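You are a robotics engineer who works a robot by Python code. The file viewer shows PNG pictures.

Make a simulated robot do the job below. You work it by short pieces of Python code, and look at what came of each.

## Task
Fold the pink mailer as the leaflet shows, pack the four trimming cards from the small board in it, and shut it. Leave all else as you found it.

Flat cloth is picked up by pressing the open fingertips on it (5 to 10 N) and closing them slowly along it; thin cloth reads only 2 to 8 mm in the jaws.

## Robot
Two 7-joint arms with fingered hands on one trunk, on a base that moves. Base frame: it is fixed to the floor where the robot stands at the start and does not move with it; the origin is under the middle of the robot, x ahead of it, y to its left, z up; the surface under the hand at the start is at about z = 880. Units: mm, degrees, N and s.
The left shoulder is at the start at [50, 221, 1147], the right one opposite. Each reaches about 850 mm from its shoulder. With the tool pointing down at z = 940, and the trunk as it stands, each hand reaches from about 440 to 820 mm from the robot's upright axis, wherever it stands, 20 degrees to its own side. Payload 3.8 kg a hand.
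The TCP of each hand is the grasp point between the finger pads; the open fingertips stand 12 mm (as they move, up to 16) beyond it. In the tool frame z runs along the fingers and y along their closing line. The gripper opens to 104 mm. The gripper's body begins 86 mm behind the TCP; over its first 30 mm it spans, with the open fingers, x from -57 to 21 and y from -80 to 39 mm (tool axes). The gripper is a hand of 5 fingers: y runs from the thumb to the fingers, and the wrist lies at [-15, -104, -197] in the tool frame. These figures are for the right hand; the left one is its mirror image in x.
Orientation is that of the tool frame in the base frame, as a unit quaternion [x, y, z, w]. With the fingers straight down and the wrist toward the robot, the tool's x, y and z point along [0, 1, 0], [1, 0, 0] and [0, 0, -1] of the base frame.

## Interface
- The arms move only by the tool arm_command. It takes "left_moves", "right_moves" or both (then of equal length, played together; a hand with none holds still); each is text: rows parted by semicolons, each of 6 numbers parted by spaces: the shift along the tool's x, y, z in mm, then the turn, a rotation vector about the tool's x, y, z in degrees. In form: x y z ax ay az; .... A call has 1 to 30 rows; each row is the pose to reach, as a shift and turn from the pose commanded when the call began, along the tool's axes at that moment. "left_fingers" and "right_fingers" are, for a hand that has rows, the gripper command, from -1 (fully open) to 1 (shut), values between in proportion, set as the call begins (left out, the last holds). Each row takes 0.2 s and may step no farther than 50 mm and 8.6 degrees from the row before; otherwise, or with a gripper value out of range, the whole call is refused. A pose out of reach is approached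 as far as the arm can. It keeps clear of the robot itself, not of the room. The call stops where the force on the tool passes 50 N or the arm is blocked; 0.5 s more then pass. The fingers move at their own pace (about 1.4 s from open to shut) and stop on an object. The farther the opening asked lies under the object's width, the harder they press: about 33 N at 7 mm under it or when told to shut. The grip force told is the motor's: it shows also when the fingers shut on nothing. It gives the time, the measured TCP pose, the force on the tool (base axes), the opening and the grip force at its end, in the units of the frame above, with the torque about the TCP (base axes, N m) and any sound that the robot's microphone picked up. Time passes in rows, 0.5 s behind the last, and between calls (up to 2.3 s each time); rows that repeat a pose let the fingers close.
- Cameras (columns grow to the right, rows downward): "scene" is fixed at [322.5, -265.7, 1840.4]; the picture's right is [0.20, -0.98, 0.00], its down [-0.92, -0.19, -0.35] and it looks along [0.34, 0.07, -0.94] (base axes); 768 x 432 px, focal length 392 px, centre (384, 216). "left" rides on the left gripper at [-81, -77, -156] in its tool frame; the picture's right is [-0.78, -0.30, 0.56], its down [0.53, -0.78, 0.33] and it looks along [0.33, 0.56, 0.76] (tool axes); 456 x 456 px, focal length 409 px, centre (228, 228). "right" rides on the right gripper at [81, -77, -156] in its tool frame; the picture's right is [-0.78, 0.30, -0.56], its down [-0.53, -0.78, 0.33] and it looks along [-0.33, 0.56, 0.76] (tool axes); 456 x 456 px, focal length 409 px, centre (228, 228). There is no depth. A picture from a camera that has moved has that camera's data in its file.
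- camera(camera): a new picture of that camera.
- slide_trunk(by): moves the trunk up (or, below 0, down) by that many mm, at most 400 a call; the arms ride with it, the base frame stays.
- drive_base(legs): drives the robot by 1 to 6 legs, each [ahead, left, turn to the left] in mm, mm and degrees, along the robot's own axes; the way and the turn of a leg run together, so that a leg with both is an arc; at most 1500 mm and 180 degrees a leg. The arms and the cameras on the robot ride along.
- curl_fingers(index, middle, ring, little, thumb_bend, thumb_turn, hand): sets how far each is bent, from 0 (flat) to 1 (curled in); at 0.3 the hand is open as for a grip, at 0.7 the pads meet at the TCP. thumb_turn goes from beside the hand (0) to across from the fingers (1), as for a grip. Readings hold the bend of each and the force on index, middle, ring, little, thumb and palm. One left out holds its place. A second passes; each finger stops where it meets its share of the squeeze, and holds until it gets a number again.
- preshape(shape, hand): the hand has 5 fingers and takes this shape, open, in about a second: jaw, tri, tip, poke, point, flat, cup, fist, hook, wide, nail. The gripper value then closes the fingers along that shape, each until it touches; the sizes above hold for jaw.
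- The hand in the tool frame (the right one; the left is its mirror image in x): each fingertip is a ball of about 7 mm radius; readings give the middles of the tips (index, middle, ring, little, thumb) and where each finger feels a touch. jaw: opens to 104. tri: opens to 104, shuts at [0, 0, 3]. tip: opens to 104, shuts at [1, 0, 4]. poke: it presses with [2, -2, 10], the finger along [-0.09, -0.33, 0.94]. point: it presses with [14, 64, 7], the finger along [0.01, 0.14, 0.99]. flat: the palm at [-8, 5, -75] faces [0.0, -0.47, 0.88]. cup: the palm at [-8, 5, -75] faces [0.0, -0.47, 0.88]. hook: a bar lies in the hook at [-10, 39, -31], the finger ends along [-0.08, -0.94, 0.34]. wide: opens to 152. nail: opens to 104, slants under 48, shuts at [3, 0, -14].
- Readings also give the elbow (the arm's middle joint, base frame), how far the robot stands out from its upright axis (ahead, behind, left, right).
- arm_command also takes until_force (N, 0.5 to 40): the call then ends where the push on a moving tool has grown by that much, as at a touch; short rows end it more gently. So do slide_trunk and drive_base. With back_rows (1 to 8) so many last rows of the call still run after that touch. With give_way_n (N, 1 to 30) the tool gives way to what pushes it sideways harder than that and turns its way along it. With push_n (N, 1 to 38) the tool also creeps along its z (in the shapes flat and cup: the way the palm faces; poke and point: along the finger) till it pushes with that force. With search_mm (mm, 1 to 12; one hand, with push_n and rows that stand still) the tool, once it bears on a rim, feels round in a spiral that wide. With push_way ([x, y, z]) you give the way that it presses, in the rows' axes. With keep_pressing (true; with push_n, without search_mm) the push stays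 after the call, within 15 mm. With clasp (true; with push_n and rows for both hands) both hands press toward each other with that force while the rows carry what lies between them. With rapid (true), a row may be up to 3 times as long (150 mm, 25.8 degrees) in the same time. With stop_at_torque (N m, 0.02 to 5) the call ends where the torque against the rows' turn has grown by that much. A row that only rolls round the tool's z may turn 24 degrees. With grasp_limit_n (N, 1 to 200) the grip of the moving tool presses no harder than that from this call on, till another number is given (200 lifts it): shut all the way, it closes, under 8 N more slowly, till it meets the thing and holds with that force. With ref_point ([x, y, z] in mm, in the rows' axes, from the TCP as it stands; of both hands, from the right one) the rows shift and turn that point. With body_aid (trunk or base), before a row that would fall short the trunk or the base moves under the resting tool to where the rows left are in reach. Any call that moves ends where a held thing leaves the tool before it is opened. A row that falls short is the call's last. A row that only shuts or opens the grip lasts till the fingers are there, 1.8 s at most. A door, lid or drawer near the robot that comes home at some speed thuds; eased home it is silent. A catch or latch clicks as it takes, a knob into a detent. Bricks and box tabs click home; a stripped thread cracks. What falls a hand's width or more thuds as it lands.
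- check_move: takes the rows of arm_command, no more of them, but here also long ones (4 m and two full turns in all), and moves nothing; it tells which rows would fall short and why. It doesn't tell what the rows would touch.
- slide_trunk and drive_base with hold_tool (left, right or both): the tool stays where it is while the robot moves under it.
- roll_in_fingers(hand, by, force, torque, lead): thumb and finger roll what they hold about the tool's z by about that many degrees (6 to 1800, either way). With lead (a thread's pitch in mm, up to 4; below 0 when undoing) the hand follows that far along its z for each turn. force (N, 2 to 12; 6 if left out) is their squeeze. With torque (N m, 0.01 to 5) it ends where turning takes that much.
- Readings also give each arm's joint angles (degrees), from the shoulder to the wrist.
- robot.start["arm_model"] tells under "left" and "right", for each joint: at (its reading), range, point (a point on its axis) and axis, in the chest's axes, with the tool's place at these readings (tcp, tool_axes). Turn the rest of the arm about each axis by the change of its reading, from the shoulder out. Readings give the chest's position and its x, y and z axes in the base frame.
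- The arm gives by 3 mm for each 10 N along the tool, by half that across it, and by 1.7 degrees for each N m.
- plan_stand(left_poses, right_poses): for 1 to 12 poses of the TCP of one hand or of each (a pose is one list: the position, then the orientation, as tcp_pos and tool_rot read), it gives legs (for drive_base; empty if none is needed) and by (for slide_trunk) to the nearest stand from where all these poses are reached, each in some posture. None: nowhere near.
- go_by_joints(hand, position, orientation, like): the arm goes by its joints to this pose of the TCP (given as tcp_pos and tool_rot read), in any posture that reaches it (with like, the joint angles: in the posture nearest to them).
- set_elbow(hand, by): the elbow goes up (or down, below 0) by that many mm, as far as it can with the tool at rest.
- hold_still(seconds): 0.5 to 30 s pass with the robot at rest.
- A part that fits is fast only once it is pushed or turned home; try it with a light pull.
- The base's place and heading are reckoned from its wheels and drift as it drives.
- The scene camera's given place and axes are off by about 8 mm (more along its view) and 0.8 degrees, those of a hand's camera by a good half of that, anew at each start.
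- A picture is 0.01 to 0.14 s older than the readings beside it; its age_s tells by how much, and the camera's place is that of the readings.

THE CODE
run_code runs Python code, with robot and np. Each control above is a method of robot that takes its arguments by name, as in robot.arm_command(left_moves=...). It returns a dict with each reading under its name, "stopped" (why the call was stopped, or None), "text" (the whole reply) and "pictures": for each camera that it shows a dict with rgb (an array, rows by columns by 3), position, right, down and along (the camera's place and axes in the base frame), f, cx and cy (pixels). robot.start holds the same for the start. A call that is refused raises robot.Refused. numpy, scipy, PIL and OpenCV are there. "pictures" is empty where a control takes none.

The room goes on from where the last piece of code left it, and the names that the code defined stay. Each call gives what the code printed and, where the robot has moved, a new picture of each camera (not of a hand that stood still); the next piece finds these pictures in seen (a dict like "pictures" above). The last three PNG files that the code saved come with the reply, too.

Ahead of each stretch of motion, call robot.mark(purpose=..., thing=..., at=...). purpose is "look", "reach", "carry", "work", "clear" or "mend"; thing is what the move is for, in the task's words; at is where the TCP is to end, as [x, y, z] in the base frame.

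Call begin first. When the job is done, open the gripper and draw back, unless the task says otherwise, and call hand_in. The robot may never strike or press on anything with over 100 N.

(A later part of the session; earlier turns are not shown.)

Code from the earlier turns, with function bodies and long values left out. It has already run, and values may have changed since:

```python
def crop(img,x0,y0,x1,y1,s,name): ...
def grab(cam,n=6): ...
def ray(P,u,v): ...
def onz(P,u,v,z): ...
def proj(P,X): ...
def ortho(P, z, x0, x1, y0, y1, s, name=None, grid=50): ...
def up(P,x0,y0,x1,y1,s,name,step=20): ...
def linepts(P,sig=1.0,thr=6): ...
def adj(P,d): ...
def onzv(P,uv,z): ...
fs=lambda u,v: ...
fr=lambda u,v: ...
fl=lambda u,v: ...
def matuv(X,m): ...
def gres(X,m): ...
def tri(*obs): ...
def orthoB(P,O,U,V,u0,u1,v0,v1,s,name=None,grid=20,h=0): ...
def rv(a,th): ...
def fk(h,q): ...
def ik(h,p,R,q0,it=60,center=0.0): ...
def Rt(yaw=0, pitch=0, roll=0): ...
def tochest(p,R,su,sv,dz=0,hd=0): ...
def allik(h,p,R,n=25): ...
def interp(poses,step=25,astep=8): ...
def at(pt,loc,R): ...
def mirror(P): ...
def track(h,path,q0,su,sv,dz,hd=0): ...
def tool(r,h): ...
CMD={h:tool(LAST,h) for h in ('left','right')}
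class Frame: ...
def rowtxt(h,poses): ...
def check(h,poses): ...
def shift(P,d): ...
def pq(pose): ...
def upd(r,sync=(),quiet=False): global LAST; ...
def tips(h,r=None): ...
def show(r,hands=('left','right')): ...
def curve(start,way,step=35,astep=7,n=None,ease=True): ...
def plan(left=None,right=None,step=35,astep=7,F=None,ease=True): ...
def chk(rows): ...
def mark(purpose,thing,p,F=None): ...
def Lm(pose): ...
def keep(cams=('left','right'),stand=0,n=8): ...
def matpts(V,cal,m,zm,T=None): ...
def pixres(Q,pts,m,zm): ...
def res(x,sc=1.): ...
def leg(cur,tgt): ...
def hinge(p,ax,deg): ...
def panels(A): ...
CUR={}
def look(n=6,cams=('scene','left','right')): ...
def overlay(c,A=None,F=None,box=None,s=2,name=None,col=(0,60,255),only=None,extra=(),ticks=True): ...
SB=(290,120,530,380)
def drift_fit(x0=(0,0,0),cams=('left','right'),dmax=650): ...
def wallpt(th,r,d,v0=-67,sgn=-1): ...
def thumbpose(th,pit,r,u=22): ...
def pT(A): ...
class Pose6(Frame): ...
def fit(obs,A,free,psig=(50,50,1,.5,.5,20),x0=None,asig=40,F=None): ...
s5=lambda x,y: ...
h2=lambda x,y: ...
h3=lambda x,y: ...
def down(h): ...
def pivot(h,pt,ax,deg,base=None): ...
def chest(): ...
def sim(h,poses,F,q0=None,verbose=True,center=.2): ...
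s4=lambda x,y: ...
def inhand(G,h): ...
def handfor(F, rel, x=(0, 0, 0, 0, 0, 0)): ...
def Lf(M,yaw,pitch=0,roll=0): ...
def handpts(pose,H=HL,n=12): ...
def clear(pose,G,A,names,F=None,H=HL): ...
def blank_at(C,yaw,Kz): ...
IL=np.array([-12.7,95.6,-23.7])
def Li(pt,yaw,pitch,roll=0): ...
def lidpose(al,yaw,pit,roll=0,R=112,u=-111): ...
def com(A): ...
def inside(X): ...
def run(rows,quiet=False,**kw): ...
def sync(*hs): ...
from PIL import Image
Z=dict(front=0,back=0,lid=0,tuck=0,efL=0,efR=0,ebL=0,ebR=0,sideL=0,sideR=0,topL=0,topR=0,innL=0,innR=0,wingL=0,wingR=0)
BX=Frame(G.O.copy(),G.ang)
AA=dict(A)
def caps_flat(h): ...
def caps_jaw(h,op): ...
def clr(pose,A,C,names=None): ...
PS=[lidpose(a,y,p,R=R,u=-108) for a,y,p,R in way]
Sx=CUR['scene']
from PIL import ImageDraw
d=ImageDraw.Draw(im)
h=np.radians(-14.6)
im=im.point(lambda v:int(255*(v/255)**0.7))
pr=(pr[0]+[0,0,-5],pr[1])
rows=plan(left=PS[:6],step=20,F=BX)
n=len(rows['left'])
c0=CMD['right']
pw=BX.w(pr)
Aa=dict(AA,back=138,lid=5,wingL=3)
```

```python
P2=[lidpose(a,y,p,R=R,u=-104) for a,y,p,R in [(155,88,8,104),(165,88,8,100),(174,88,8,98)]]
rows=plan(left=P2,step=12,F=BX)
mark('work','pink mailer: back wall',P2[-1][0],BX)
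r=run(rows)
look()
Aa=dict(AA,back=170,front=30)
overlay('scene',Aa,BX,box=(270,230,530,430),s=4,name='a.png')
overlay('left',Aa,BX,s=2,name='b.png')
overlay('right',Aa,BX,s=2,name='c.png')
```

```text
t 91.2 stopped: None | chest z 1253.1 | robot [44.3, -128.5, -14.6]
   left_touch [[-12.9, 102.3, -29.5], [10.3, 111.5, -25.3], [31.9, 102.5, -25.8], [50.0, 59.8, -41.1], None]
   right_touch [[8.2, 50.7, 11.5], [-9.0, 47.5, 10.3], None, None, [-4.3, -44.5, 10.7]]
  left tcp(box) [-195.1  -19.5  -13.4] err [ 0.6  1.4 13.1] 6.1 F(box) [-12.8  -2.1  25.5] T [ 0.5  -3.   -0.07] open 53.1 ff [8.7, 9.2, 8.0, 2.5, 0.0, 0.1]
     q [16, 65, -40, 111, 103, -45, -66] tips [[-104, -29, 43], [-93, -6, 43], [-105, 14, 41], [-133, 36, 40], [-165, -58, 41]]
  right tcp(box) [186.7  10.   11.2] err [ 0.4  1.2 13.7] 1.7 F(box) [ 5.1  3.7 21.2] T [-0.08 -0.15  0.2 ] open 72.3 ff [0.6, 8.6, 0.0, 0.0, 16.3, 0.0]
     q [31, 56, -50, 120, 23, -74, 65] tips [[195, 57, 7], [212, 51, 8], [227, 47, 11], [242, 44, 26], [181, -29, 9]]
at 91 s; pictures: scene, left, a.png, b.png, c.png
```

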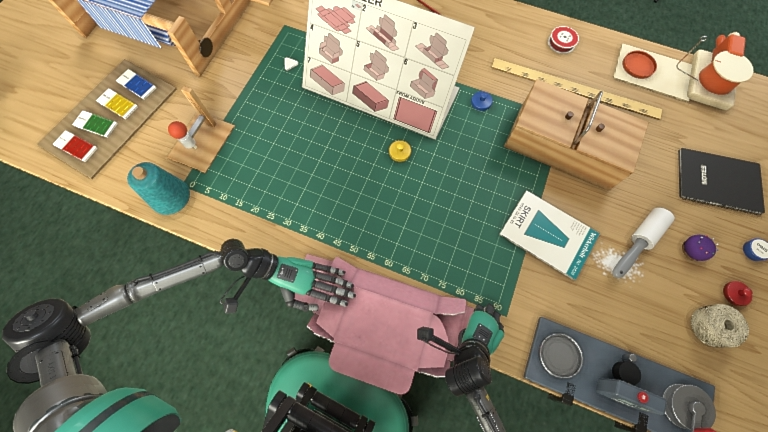

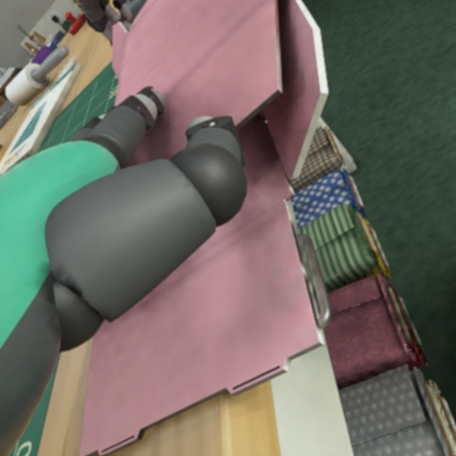

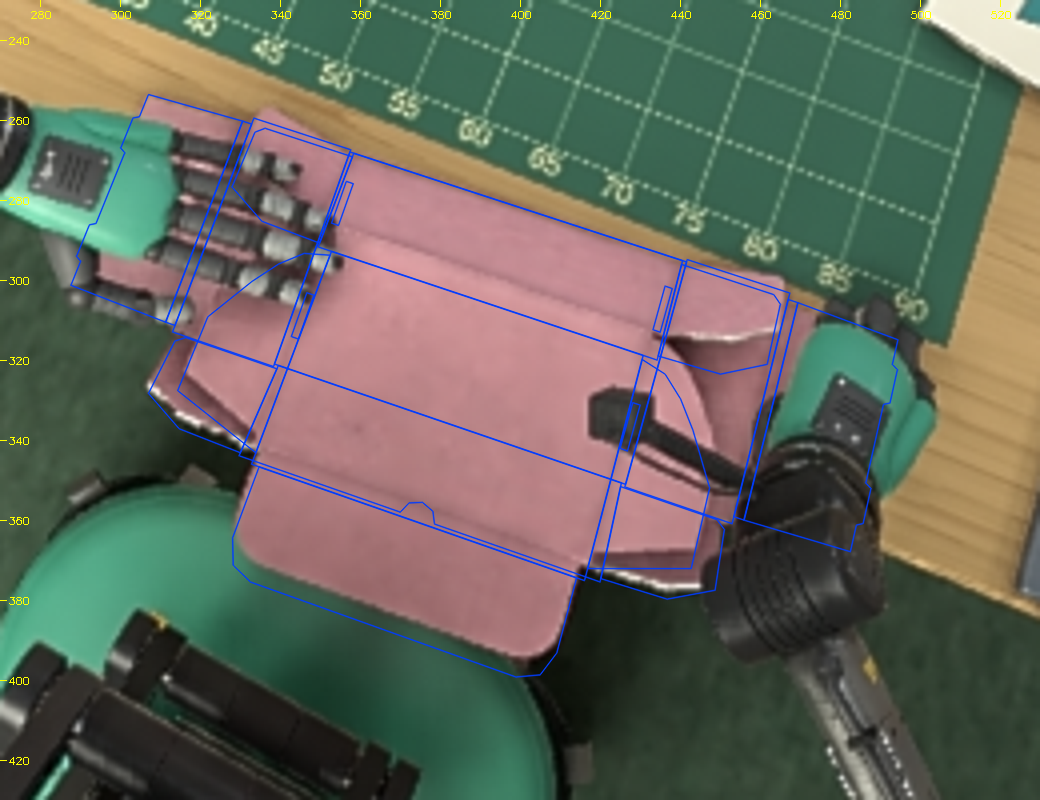

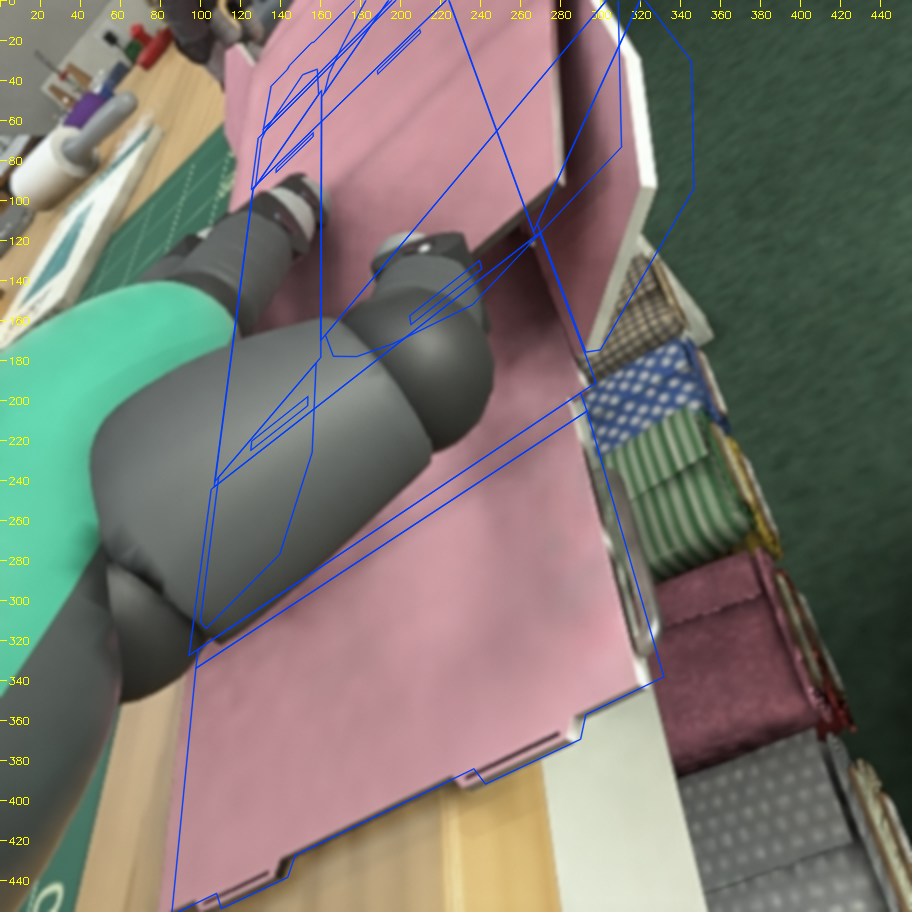

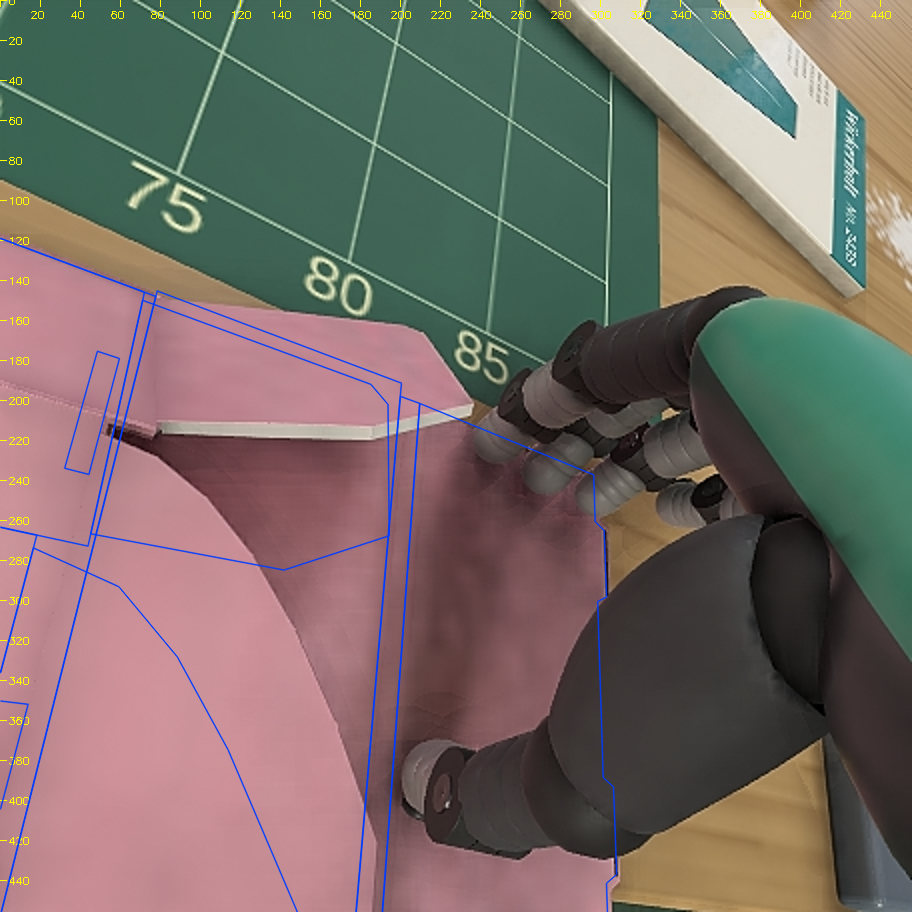

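```python
def s4b(x,y,x0=270,y0=230): return (x0+x/4-.5,y0+y/4-.5)
print(s4(0,0),h2(0,0))
obs=[('right',h2(158,424),'back',(105.5,128)),('right',h2(370,426),'ebR',(143,126.5)),('right',h2(471,403),'ebR',(168,112)),('right',h2(405,324),'ebR',(163,69.5)),('right',h2(108,428),'lid',(97,130.5)),
('scene',s4b(581,568),'lid',(97,260.5)),('scene',s4b(258,455),'lid',(-97,260.5)),('scene',s4b(520,657),'tuck',(75,318)),('scene',s4b(268,565),'tuck',(-75,318)),('scene',s4b(150,386),'efL',(-168,-112)),('scene',s4b(268,107),'ebL',(-163,69.5)),('left',h2(562,183),'wingL',(-151.5,236)),('left',h2(655,187),'efL',(-168,-112)),('left',h2(652,686),'innL',(-240,-62)),('right',h2(402,382),'sideR',(172,68.5))]
G,A=fit(obs,dict(AA,back=148,lid=25,front=40,ebR=-15,ebL=-15),['front','back','lid','ebR','ebL','wingL','tuck'],psig=(3,3,1,0.3,0.3,1),F=BX)
overlay('scene',A,G,box=(270,230,530,430),s=4,name='a.png')
overlay('right',A,G,s=2,name='c.png')
overlay('left',A,G,s=2,name='b.png')
```

```text
[290. 120.] [0. 0.]
pose [ 0.6  0.4  0.3  0.2 -0.  -0.5] {'front': '38.4±0.8', 'back': '142.5±0.6', 'lid': '40.2±3.6', 'ebR': '-17.4±0.6', 'ebL': '-15.8±2.1', 'wingL': '2.5±7.3', 'tuck': '4.9±8.9'} res [-3.3  1.   0.8  2.3  1.3 -0.3 -2.  -0.8 -5.6 -4.4  6.2 -2.5  1.6 -5.7  0.3 -0.2 -3.6 -1.8  1.3 -0.3  5.3  1.4  1.3 -0.9  0.1  0.3 -0.3 -1.7  1.8
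  2. ]
at 91 s; pictures: a.png, c.png, b.png
```

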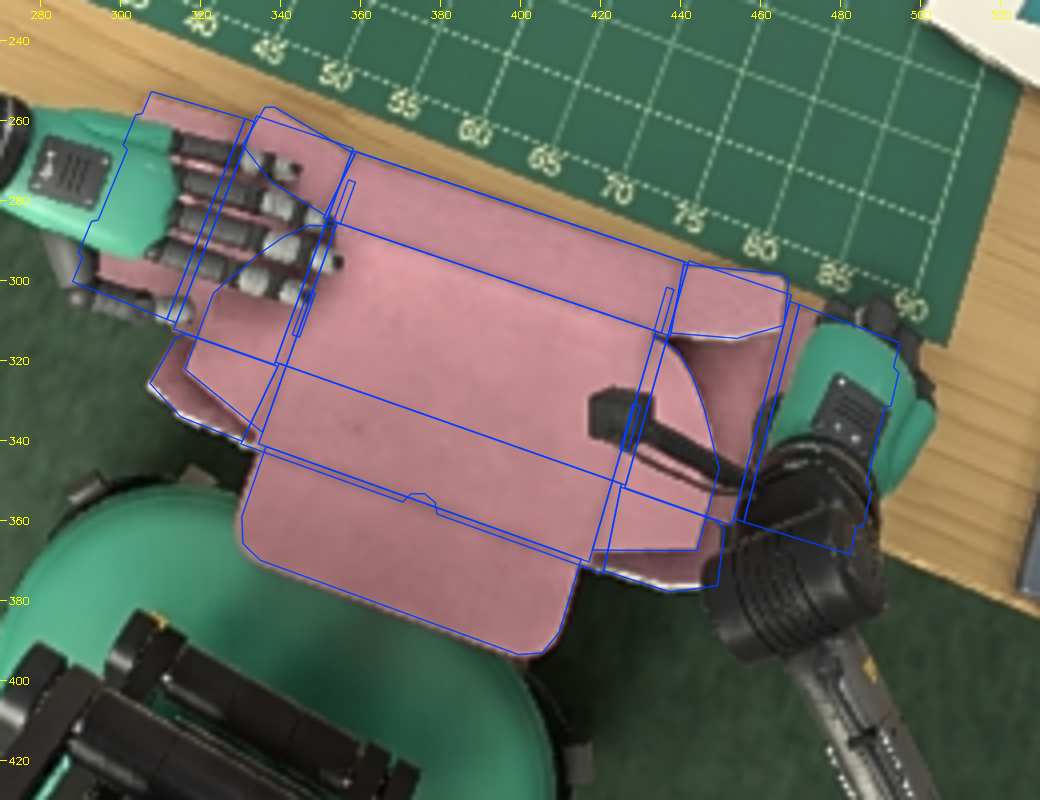

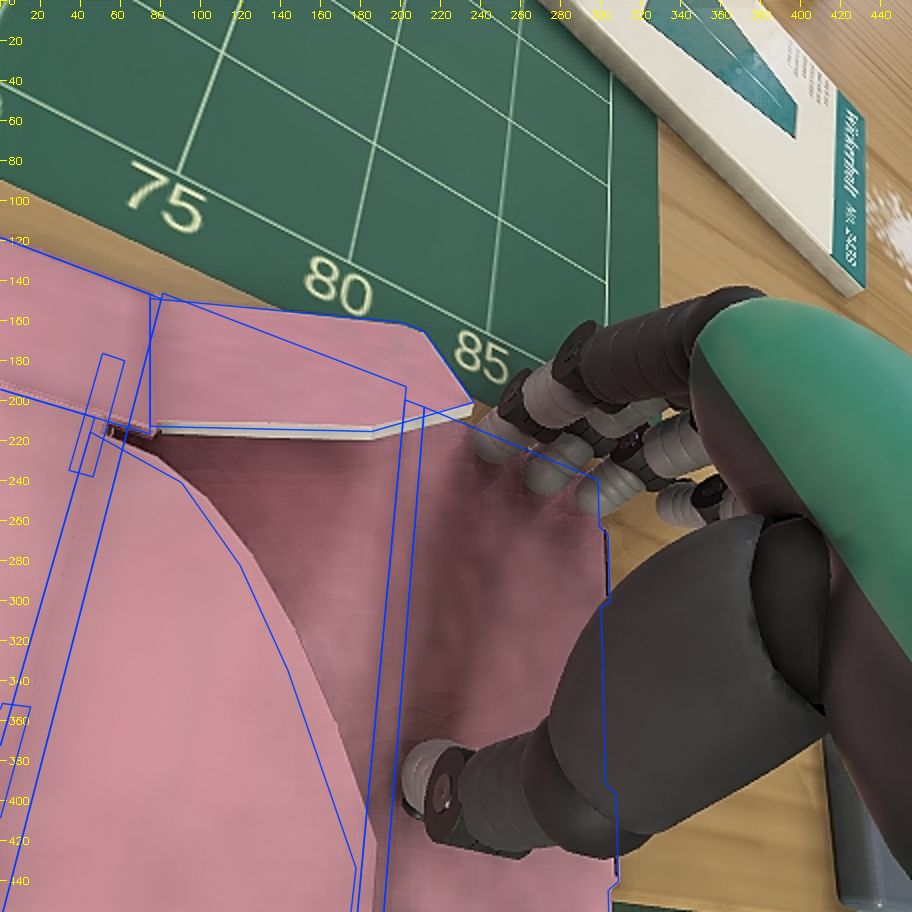

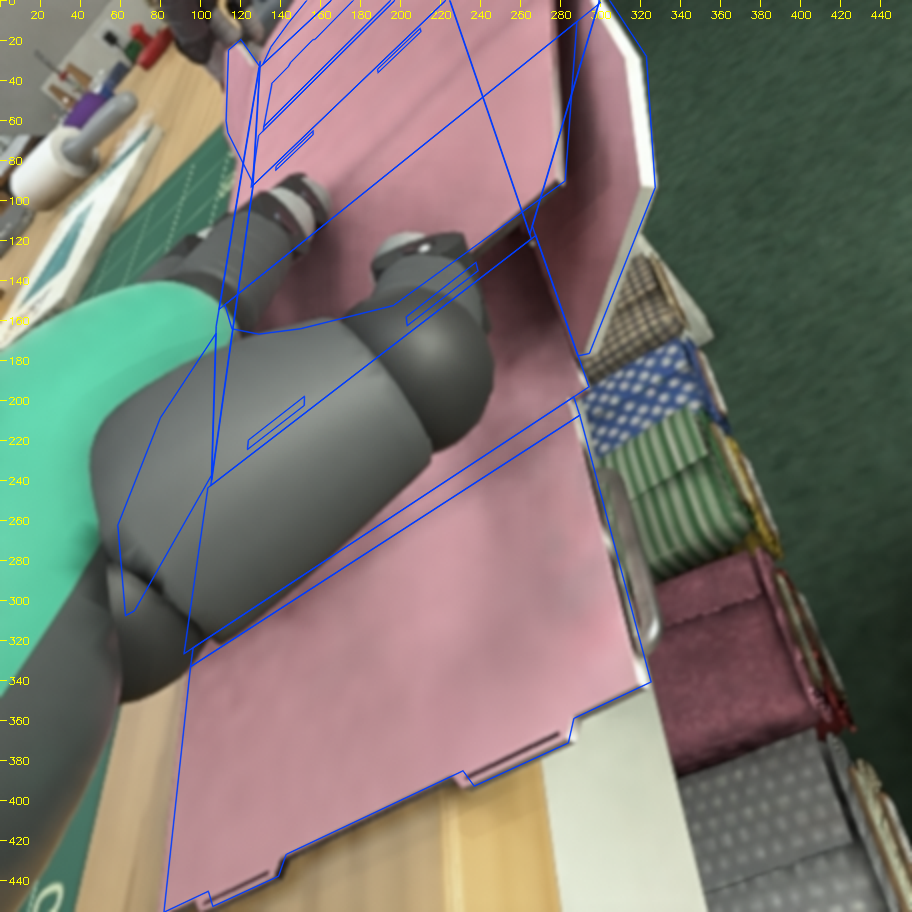

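```python
P3=[lidpose(a,y,p,R=R,u=u) for a,y,p,R,u in [(160,88,8,103,-105),(140,89,10,110,-108),(120,90,13,115,-108),(100,91,16,118,-108),(80,92,17,120,-110),(62,92,17,120,-118)]]
rows=plan(left=P3,step=24,F=BX)
mark('clear','pink mailer: back wall',P3[-1][0],BX)
r=run(rows)
look()
Aa=dict(AA,back=68,lid=20,front=66)
overlay('scene',Aa,BX,box=SB,s=4,name='a.png')
overlay('left',Aa,BX,s=2,name='b.png')
overlay('right',Aa,BX,s=2,name='c.png')
```

```text
t 94.9 stopped: None | chest z 1252.0 | robot [44.3, -128.6, -14.6]
   right_touch [[7.4, 49.7, 10.9], [-10.6, 46.8, 10.6], None, None, [-4.0, -44.7, 11.1]]
  left tcp(box) [-200.1  139.8   53.6] err [ 1.9  0.8 -1.7] 0.1 F(box) [-0.3  0.2 -0.3] T [-0.01  0.01  0.03] open 50.5 ff [0.1, 0.0, 0.0, 0.1, 0.0, 0.1]
     q [45, 43, -40, 73, 107, -74, -76] tips [[-116, 125, 106], [-104, 146, 103], [-112, 170, 106], [-137, 192, 109], [-176, 101, 110]]
  right tcp(box) [186.9  11.4  12. ] err [ 0.6  2.6 14.5] 1.9 F(box) [ 3.3  1.3 21.7] T [ 0.1  -0.18  0.15] open 72.3 ff [3.3, 9.1, 0.1, 0.0, 14.9, 0.0]
     q [31, 56, -50, 120, 23, -74, 65] tips [[195, 57, 8], [211, 52, 9], [227, 49, 12], [242, 45, 27], [180, -28, 10]]
at 95 s; pictures: scene, left, a.png, b.png, c.png
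```

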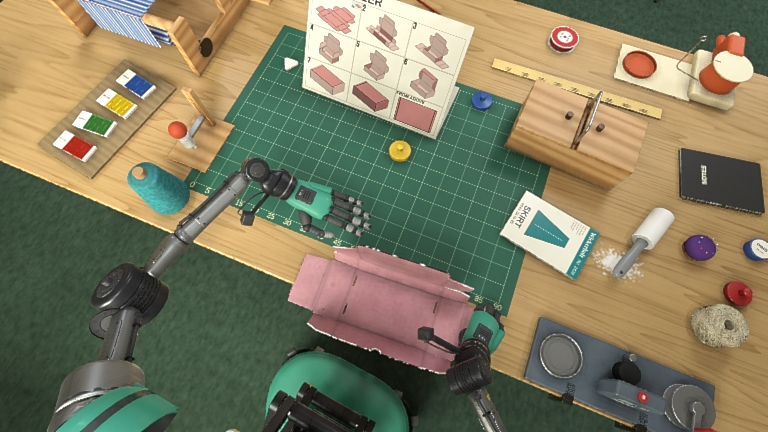

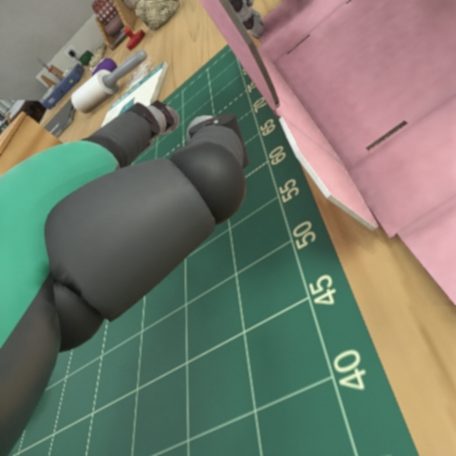

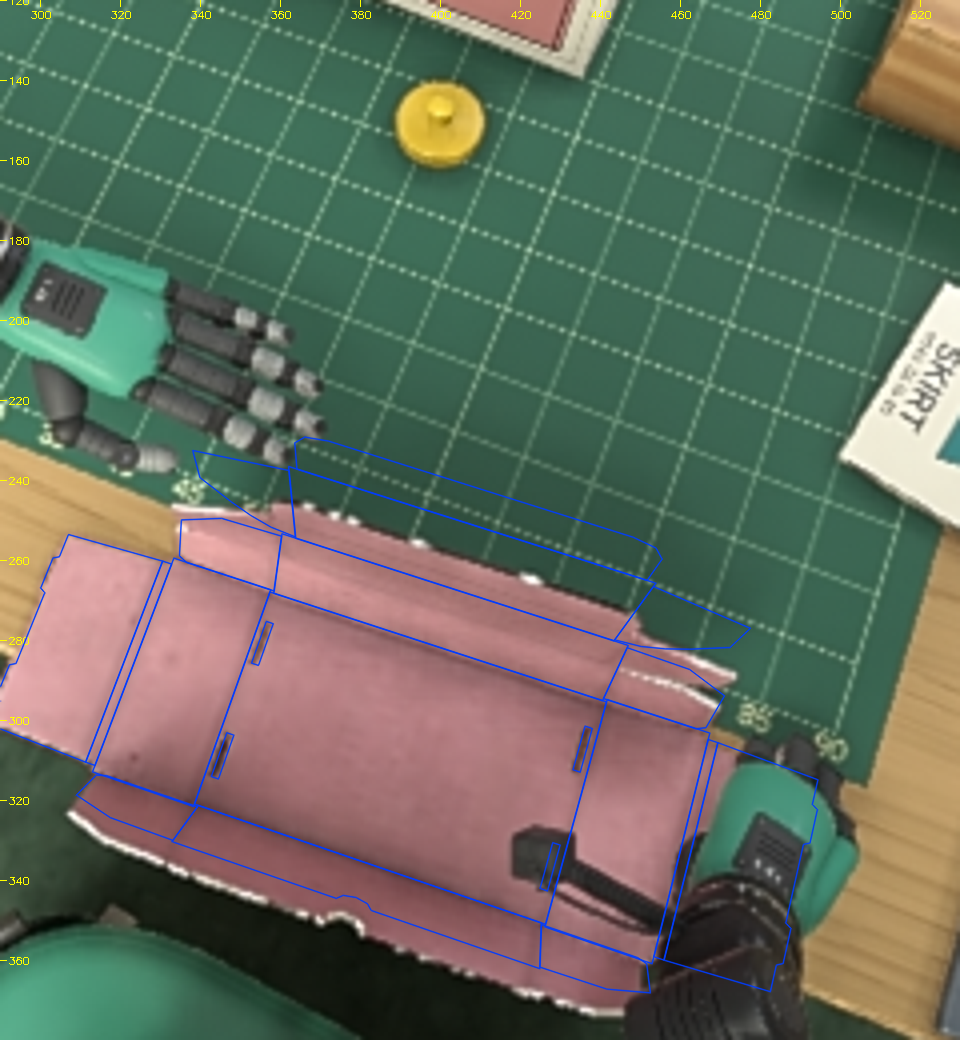

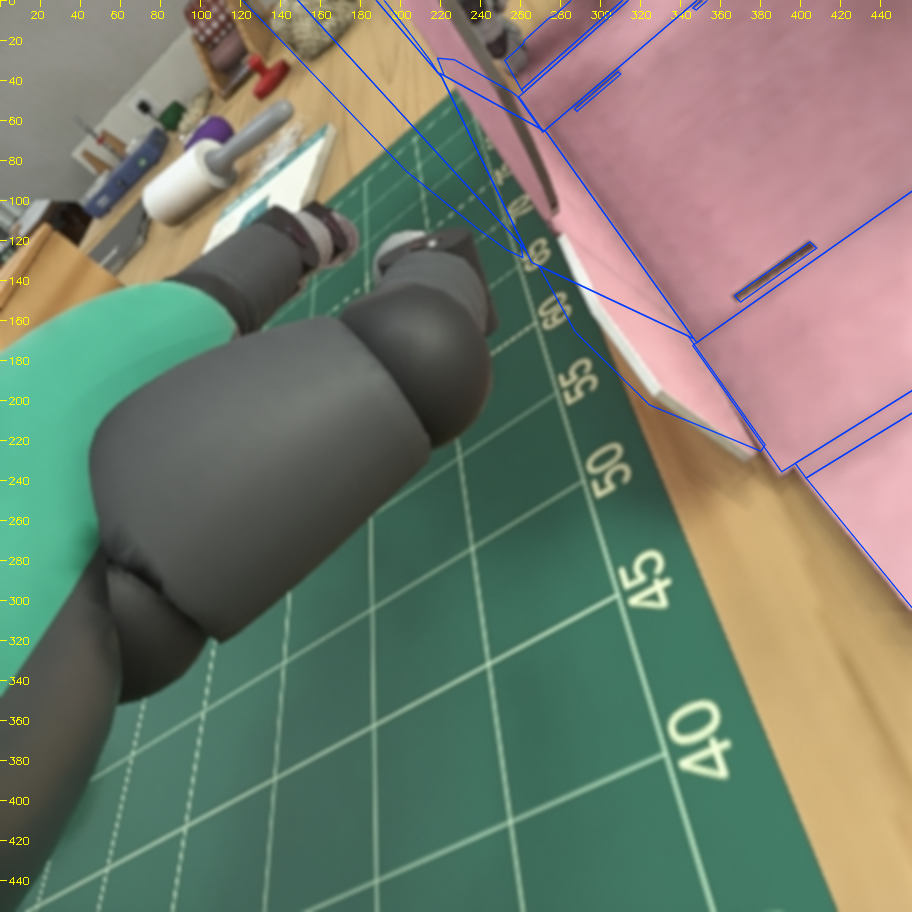

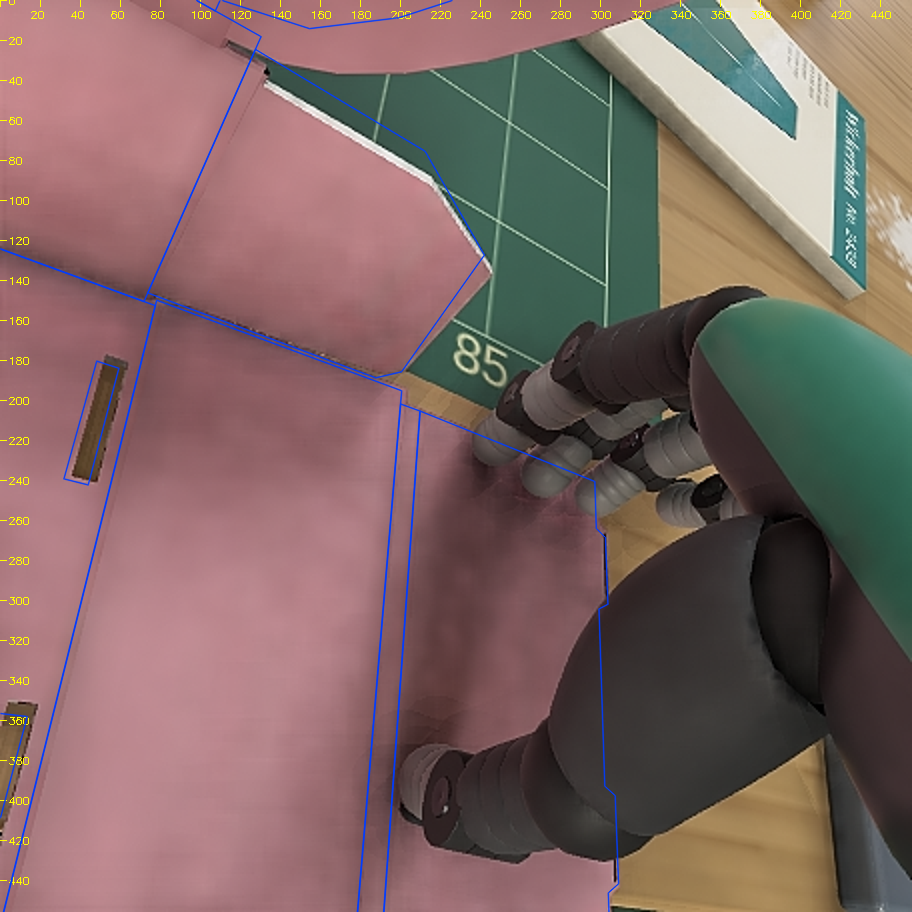

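```python
obs=[('right',h2(132,84),'back',(105.5,128)),('right',h2(430,181),'ebR',(143,126.5)),('right',h2(491,272),'ebR',(168,112)),('right',h2(226,47),'lid',(97,130.5)),('right',h2(155,293),'floor',(106,68)),('right',h2(102,417),'floor',(101.7,35)),
('left',h2(569,236),'back',(-105.5,128)),('left',h2(662,392),'ebL',(-143,126.5)),('left',h2(757,452),'ebL',(-168,112)),('left',h2(775,272),'floor',(-101.7,35)),('left',h2(783,473),'sideL',(-172,68.5)),
('scene',s4(69,815),'efL',(-168,-112)),('scene',s4(343,914),'front',(0,-120)),('scene',s4(736,676),'wingR',(151.5,236)),('scene',s4(174,507),'wingL',(-151.5,236)),('scene',s4(259,645),'floor',(-101.7,35)),('scene',s4(220,756),'floor',(-101.7,-35)),('scene',s4(620,612),'tuck',(75,318))]
G,A=fit(obs,dict(AA,back=76,lid=20,front=52),['front','back','lid','ebR','ebL'],psig=(3,3,1,0.3,0.3,1),F=BX)
overlay('scene',A,G,box=SB,s=4,name='a.png')
overlay('left',A,G,s=2,name='b.png')
```

```text
pose [ 1.2  1.2 -1.6 -0.4 -0.7  0.4] {'front': '51.4±1.4', 'back': '81.9±0.7', 'lid': '14.4±0.8', 'ebR': '-1.1±0.8', 'ebL': '4.6±16.0'} res [ 49.6  -0.2   0.1  -0.3  -0.3   0.2  -7.5  -0.1  -1.6   0.6  -1.6   0.2   2.5  -0.2 -14.7 -41.8 -22.2 -34.9   1.1   2.1   1.7   2.1   3.9  -0.6
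   6.3   1.9   0.7   0.1  -1.6  -4.4   3.3  -0.1   3.7  -0.2  -7.7   0.2]
at 95 s; pictures: a.png, b.png
```

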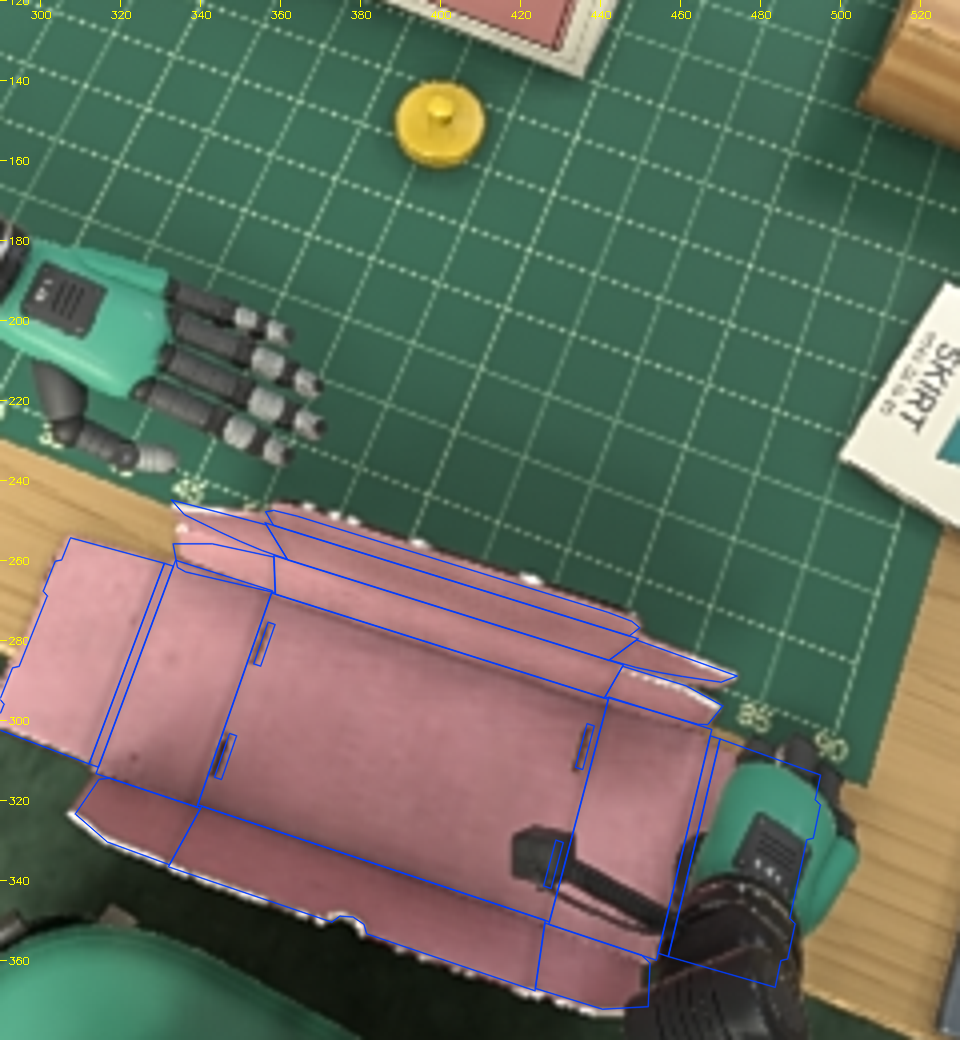

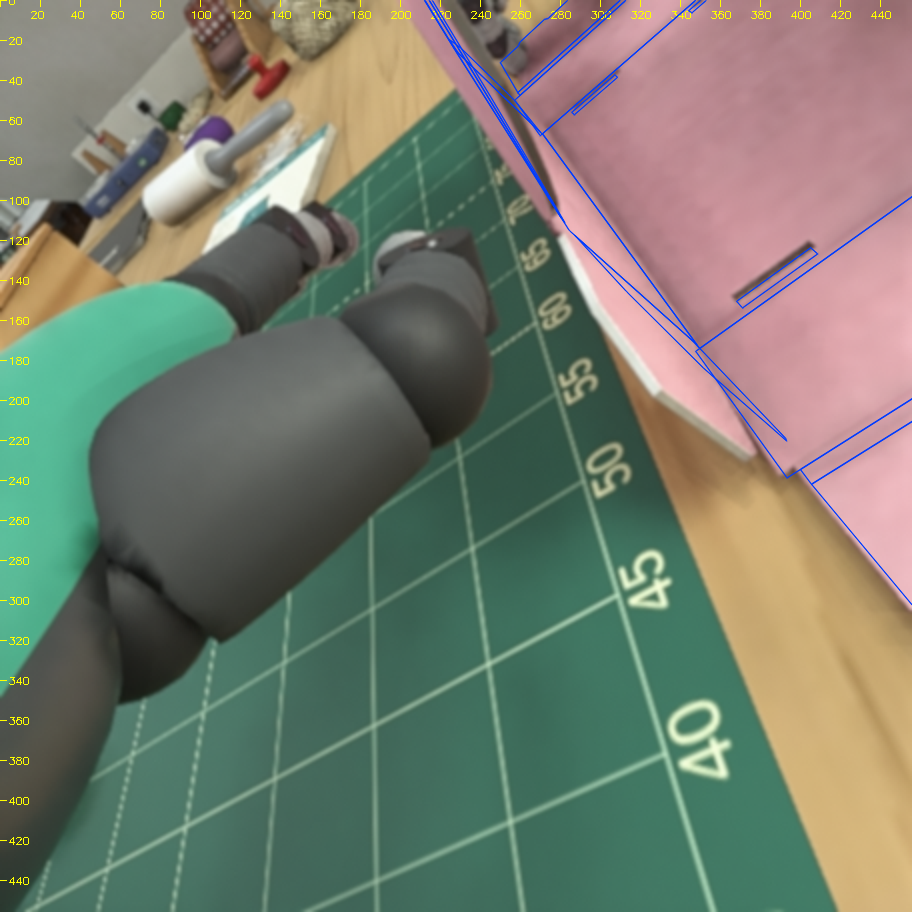

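```python
obs=[('right',h2(265,84),'back',(105.5,128)),('right',h2(430,181),'ebR',(143,126.5)),('right',h2(491,272),'ebR',(168,112)),('right',h2(155,293),'floor',(106,68)),('right',h2(102,417),'floor',(101.7,35)),
('left',h2(569,236),'back',(-105.5,128)),('left',h2(602,312),'ebL',(-143,126.5)),('left',h2(662,392),'ebL',(-168,112)),('left',h2(757,452),'ebL',(-168,74)),('left',h2(775,272),'floor',(-101.7,35)),('left',h2(783,473),'sideL',(-172,68.5)),
('scene',s4(69,815),'efL',(-168,-112)),('scene',s4(343,914),'front',(0,-120)),('scene',s4(736,676),'wingR',(151.5,236)),('scene',s4(174,507),'wingL',(-151.5,236)),('scene',s4(259,645),'floor',(-101.7,35)),('scene',s4(220,756),'floor',(-101.7,-35))]
G,A=fit(obs,dict(AA,back=76,lid=20,front=52),['front','back','lid','ebR','ebL'],psig=(3,3,1,0.3,0.3,1),F=BX)
overlay('scene',A,G,box=SB,s=4,name='a.png')
overlay('left',A,G,s=2,name='b.png')
```

```text
pose [ 1.3  0.9 -0.7 -0.3 -0.2  0.4] {'front': '51.7±1.4', 'back': '79.8±0.6', 'lid': '18.1±1.1', 'ebR': '-0.4±0.9', 'ebL': '-3.8±0.6'} res [-4.  -1.9  0.9 -1.   0.1  0.5 -1.4  1.1 -1.5  0.9 -1.  -0.4 -0.4 -2.5  1.4 -0.2 -0.9  2.7  0.4  0.4  0.4 -0.1  3.8 -0.7  6.5  2.2  1.7  2.8 -0.8
 -2.8  3.2 -0.1  3.5 -0.2]
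at 95 s; pictures: a.png, b.png
```

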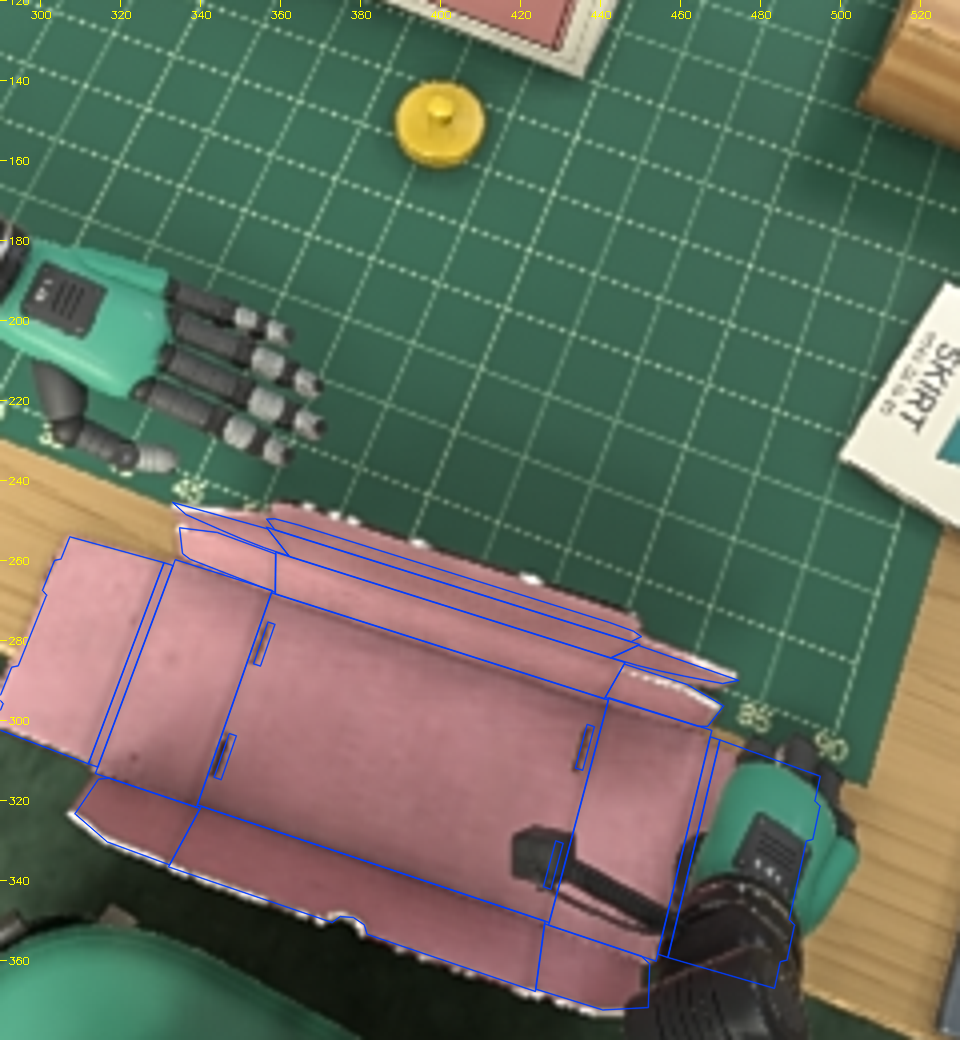

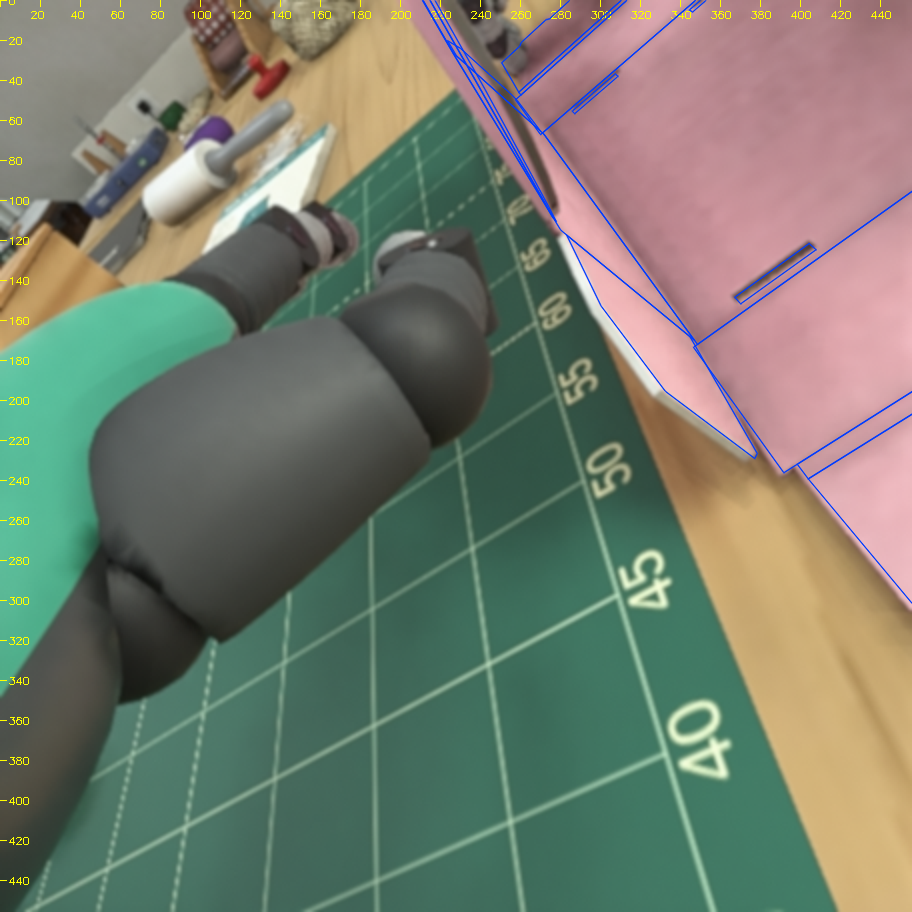

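```python
AA=dict(Z,front=52,back=80,lid=16,ebL=-4,ebR=-1)
CF=caps_flat('left')
def mind(pose,A,C,names):
    o=clr(pose,A,C,names); return min(float(v.split()[0]) for v in o.values()),o
def push_angle(pose,A,C,key,names,a0,amax=150,st=2):
    a=a0
    while a<amax and mind(pose,dict(A,**{key:a}),C,names)[0]<0: a+=st
    return a
S1=[Li((-138,122,65),86,16),Li((-152,102,22),74,15),Li((-152,75,18),72,15),Li((-147,45,18),70,15),Li((-135,20,18),70,15),Li((-112,6,18),70,15),Li((-88,4,18),70,15)]
rows=plan(left=S1,step=10,F=BX); a=-4
for p in rows['left']:
    p=BX.invp(p); Ab=dict(AA,back=80 if a<0 else 92)
    a=push_angle(p,Ab,CF,'ebL',['ebL'],a)
    print((p[0]+p[1]@IL).round(),a,clr(p,dict(Ab,ebL=a),CF))
sim('left',S1,BX)
LT=np.array([54.4,73.5,-34.])
def Ll(pt,yaw,pitch,roll=0):
    R=Li((0,0,0),yaw,pitch,roll)[1]; return (np.array(pt,float)-R@LT,R)
def fw(a,R=50,u=-40,off=10):
    c,s=np.cos(np.radians(a)),np.sin(np.radians(a))
    return (u,-67-R*c-off*s,R*s-off*c)
S2=[Ll(fw(a,R),80,25) for a,R in [(40,52),(60,52),(90,52),(115,51),(140,48)]]
for (a,p) in zip([52,60,90,115,140],S2): print(a,clr(p,dict(AA,front=a,ebL=68),CF))
sim('left',S2,BX)
```

```text
[-120.  124.  102.] -4 {'i': '39 wingL@0.0', 'm': '62 wingL@0.0', 'r': '84 wingL@0.4', 'l': '107 wingL@0.2', 't': '34 wingL@0.0'}
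[-125.  124.   93.] -4 {'i': '39 wingL@0.0', 'm': '62 wingL@0.1', 'r': '83 wingL@0.2', 'l': '107 wingL@0.1', 't': '40 wingL@0.0'}
[-130.  123.   84.] -4 {'i': '38 wingL@0.0', 'm': '61 wingL@0.1', 'r': '82 wingL@0.1', 'l': '105 ebL@0.0', 't': '46 wingL@0.0'}
[-134.  123.   75.] -4 {'i': '37 ebL@0.0', 'm': '59 ebL@0.2', 'r': '80 ebL@0.1', 'l': '103 ebL@0.0', 't': '40 ebL@0.0'}
[-137.  122.   66.] -4 {'i': '33 ebL@0.0', 'm': '56 ebL@0.2', 'r': '77 ebL@0.1', 'l': '100 ebL@0.1', 't': '35 ebL@0.0'}
[-141.  121.   58.] -4 {'i': '31 ebL@0.1', 'm': '53 ebL@0.2', 'r': '74 ebL@0.2', 'l': '96 ebL@0.2', 't': '30 ebL@0.0'}
[-144.  119.   49.] -4 {'i': '29 ebL@0.2', 'm': '50 ebL@0.4', 'r': '71 ebL@0.4', 'l': '93 ebL@0.2', 't': '27 ebL@0.0'}
[-146.  117.   41.] -4 {'i': '25 ebL@0.2', 'm': '46 ebL@0.4', 'r': '66 ebL@0.4', 'l': '89 ebL@0.2', 't': '25 ebL@0.0'}
[-148.  114.   34.] -4 {'i': '21 ebL@0.4', 'm': '42 ebL@0.5', 'r': '62 ebL@0.4', 'l': '85 ebL@0.2', 't': '26 ebL@0.0'}
[-150.  109.   27.] -4 {'i': '17 ebL@0.2', 'm': '38 ebL@0.4', 'r': '58 ebL@0.4', 'l': '81 ebL@0.2', 't': '27 ebL@0.0'}
[-152.  103.   22.] -4 {'i': '12 ebL@0.2', 'm': '32 ebL@0.4', 'r': '53 ebL@0.4', 'l': '76 ebL@0.2', 't': '23 innL@0.0'}
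[-152.   95.   20.] -4 {'i': '4 ebL@0.2', 'm': '25 ebL@0.4', 'r': '45 ebL@0.4', 'l': '69 innL@1.0', 't': '20 innL@0.0'}
[-153.   86.   19.] 0 {'i': '-0 ebL@0.2', 'm': '21 ebL@0.4', 'r': '41 ebL@0.4', 'l': '60 innL@1.0', 't': '19 innL@0.0'}
[-152.   77.   18.] 4 {'i': '0 ebL@0.2', 'm': '22 ebL@0.4', 'r': '42 innL@1.0', 'l': '52 innL@0.9', 't': '18 innL@0.0'}
[-151.   68.   18.] 12 {'i': '-0 ebL@0.2', 'm': '21 ebL@0.4', 'r': '36 innL@0.8', 'l': '45 innL@0.9', 't': '18 innL@0.0'}
[-150.   59.   18.] 22 {'i': '-0 ebL@0.0', 'm': '16 sideL@0.1', 'r': '30 sideL@0.2', 'l': '39 innL@0.8', 't': '18 innL@0.0'}
[-148.   50.   18.] 34 {'i': '0 ebL@0.0', 'm': '11 sideL@0.0', 'r': '23 sideL@0.1', 'l': '34 innL@0.6', 't': '18 innL@0.0'}
[-146.   41.   18.] 44 {'i': '-0 ebL@0.0', 'm': '9 sideL@0.0', 'r': '18 sideL@0.1', 'l': '29 innL@0.4', 't': '18 innL@0.0'}
[-142.   31.   18.] 56 {'i': '1 ebL@0.0', 'm': '9 sideL@0.0', 'r': '13 sideL@0.0', 'l': '24 innL@0.2', 't': '18 innL@0.0'}
[-137.   23.   18.] 66 {'i': '1 ebL@0.0', 'm': '9 ebL@0.0', 'r': '13 sideL@0.0', 'l': '19 innL@0.0', 't': '18 innL@0.0'}
[-130.   15.   18.] 74 {'i': '-0 ebL@0.0', 'm': '4 ebL@0.0', 'r': '13 sideL@0.0', 'l': '16 sideL@0.0', 't': '18 topL@0.0'}
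[-122.   10.   18.] 84 {'i': '1 ebL@0.0', 'm': '1 ebL@0.0', 'r': '13 sideL@0.0', 'l': '15 sideL@0.0', 't': '18 sideL@0.0'}
[-113.    6.   18.] 100 {'i': '8 ebL@0.0', 'm': '0 ebL@0.0', 'r': '13 sideL@0.0', 'l': '15 sideL@0.0', 't': '18 sideL@0.0'}
[-103.    4.   18.] 114 {'i': '11 floor@0.0', 'm': '-0 ebL@0.0', 'r': '7 ebL@0.0', 'l': '15 sideL@0.0', 't': '17 efL@0.8'}
[-93.   4.  18.] 128 {'i': '11 floor@0.0', 'm': '1 ebL@0.0', 'r': '2 ebL@0.0', 'l': '15 sideL@0.0', 't': '12 efL@0.9'}
[-88.   4.  18.] 134 {'i': '11 floor@0.0', 'm': '1 ebL@0.0', 'r': '0 ebL@0.0', 'l': '15 sideL@0.0', 't': '10 efL@1.0'}
  e0 m46 [36, 45, -34, 77, 103, -69, -75] reach 522 elbow [-479. -180.  200.]
  e0 m53 [18, 51, -27, 91, 98, -54, -66] reach 478 elbow [-510. -239.  188.]
  e0 m45 [9, 54, -23, 99, 97, -49, -62] reach 450 elbow [-526. -265.  192.]
  e0 m37 [0, 58, -20, 107, 94, -43, -57] reach 417 elbow [-541. -289.  203.]
  e0 m32 [-4, 59, -19, 112, 91, -40, -54] reach 395 elbow [-548. -301.  209.]
  e0 m28 [-4, 59, -22, 116, 85, -38, -48] reach 381 elbow [-545. -301.  204.]
  e0 m28 [-1, 56, -26, 116, 79, -39, -42] reach 378 elbow [-535. -295.  192.]
52 {'i': '64 front@0.0', 'm': '41 front@0.0', 'r': '23 front@0.0', 'l': '11 front@0.0', 't': '97 front@0.0'}
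60 {'i': '57 front@0.0', 'm': '33 front@0.0', 'r': '14 front@0.0', 'l': '-0 front@0.0', 't': '91 front@0.0'}
90 {'i': '62 front@0.0', 'm': '37 front@0.0', 'r': '17 front@0.0', 'l': '0 front@0.0', 't': '96 front@0.0'}
115 {'i': '56 front@0.0', 'm': '34 front@0.0', 'r': '16 front@0.0', 'l': '0 front@0.0', 't': '86 front@0.0'}
140 {'i': '40 front@0.0', 'm': '24 front@0.0', 'r': '13 front@0.0', 'l': '-0 front@0.0', 't': '65 front@0.0'}
  e0 m13 [-14, 56, -39, 131, 66, -22, -45] reach 315 elbow [-538. -342.  189.]
  e0 m12 [-12, 57, -39, 132, 66, -23, -42] reach 309 elbow [-541. -331.  194.]
  e0 m13 [-6, 57, -39, 131, 70, -26, -41] reach 313 elbow [-540. -315.  194.]
  e0 m16 [-2, 57, -40, 128, 75, -27, -44] reach 329 elbow [-535. -302.  190.]
  e0 m21 [1, 55, -41, 123, 79, -28, -49] reach 349 elbow [-527. -294.  183.]
at 95 s; pictures: none, as the robot has not moved
```

```python
S1[-1]=Li((-91,4,18),70,15)
rows=plan(left=S1,step=16,F=BX)
chk(rows)
mark('work','pink mailer: back left ear',S1[-1][0],BX)
r=run(rows)
look()
Aa=dict(AA,back=88,ebL=128)
overlay('scene',Aa,BX,box=(270,210,510,390),s=4,name='a.png')
overlay('left',Aa,BX,s=2,name='b.png')
```

```text
17 rows: every row is in reach
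t 98.7 stopped: None | chest z 1252.0 | robot [44.3, -128.6, -14.6]
   left_touch [None, [14.7, 114.6, -18.2], None, None, None]
   right_touch [[7.0, 49.8, 11.2], [-9.6, 45.9, 11.3], None, None, [-3.4, -44.9, 10.4]]
  left tcp(box) [-176.7  -13.6  -30.2] err [-0.4 -0.1 -0.6] 0.4 F(box) [-1.1 -0.9  1. ] T [ 0.07 -0.05  0.03] open 49.9 ff [0.0, 0.9, 0.0, 0.0, 0.0, 0.0]
     q [12, 66, -43, 116, 85, -28, -41] tips [[-92, 5, 20], [-88, 29, 16], [-105, 48, 19], [-136, 59, 23], [-139, -40, 26]]
  right tcp(box) [186.8  11.4  12. ] err [ 0.5  2.6 14.5] 1.9 F(box) [ 3.4  2.5 23.2] T [ 0.03 -0.17  0.17] open 72.4 ff [2.7, 9.0, 0.1, 0.0, 15.4, 0.1]
     q [31, 56, -50, 120, 23, -74, 65] tips [[195, 57, 8], [211, 52, 9], [227, 49, 12], [242, 45, 27], [181, -30, 10]]
at 99 s; pictures: scene, left, a.png, b.png
```

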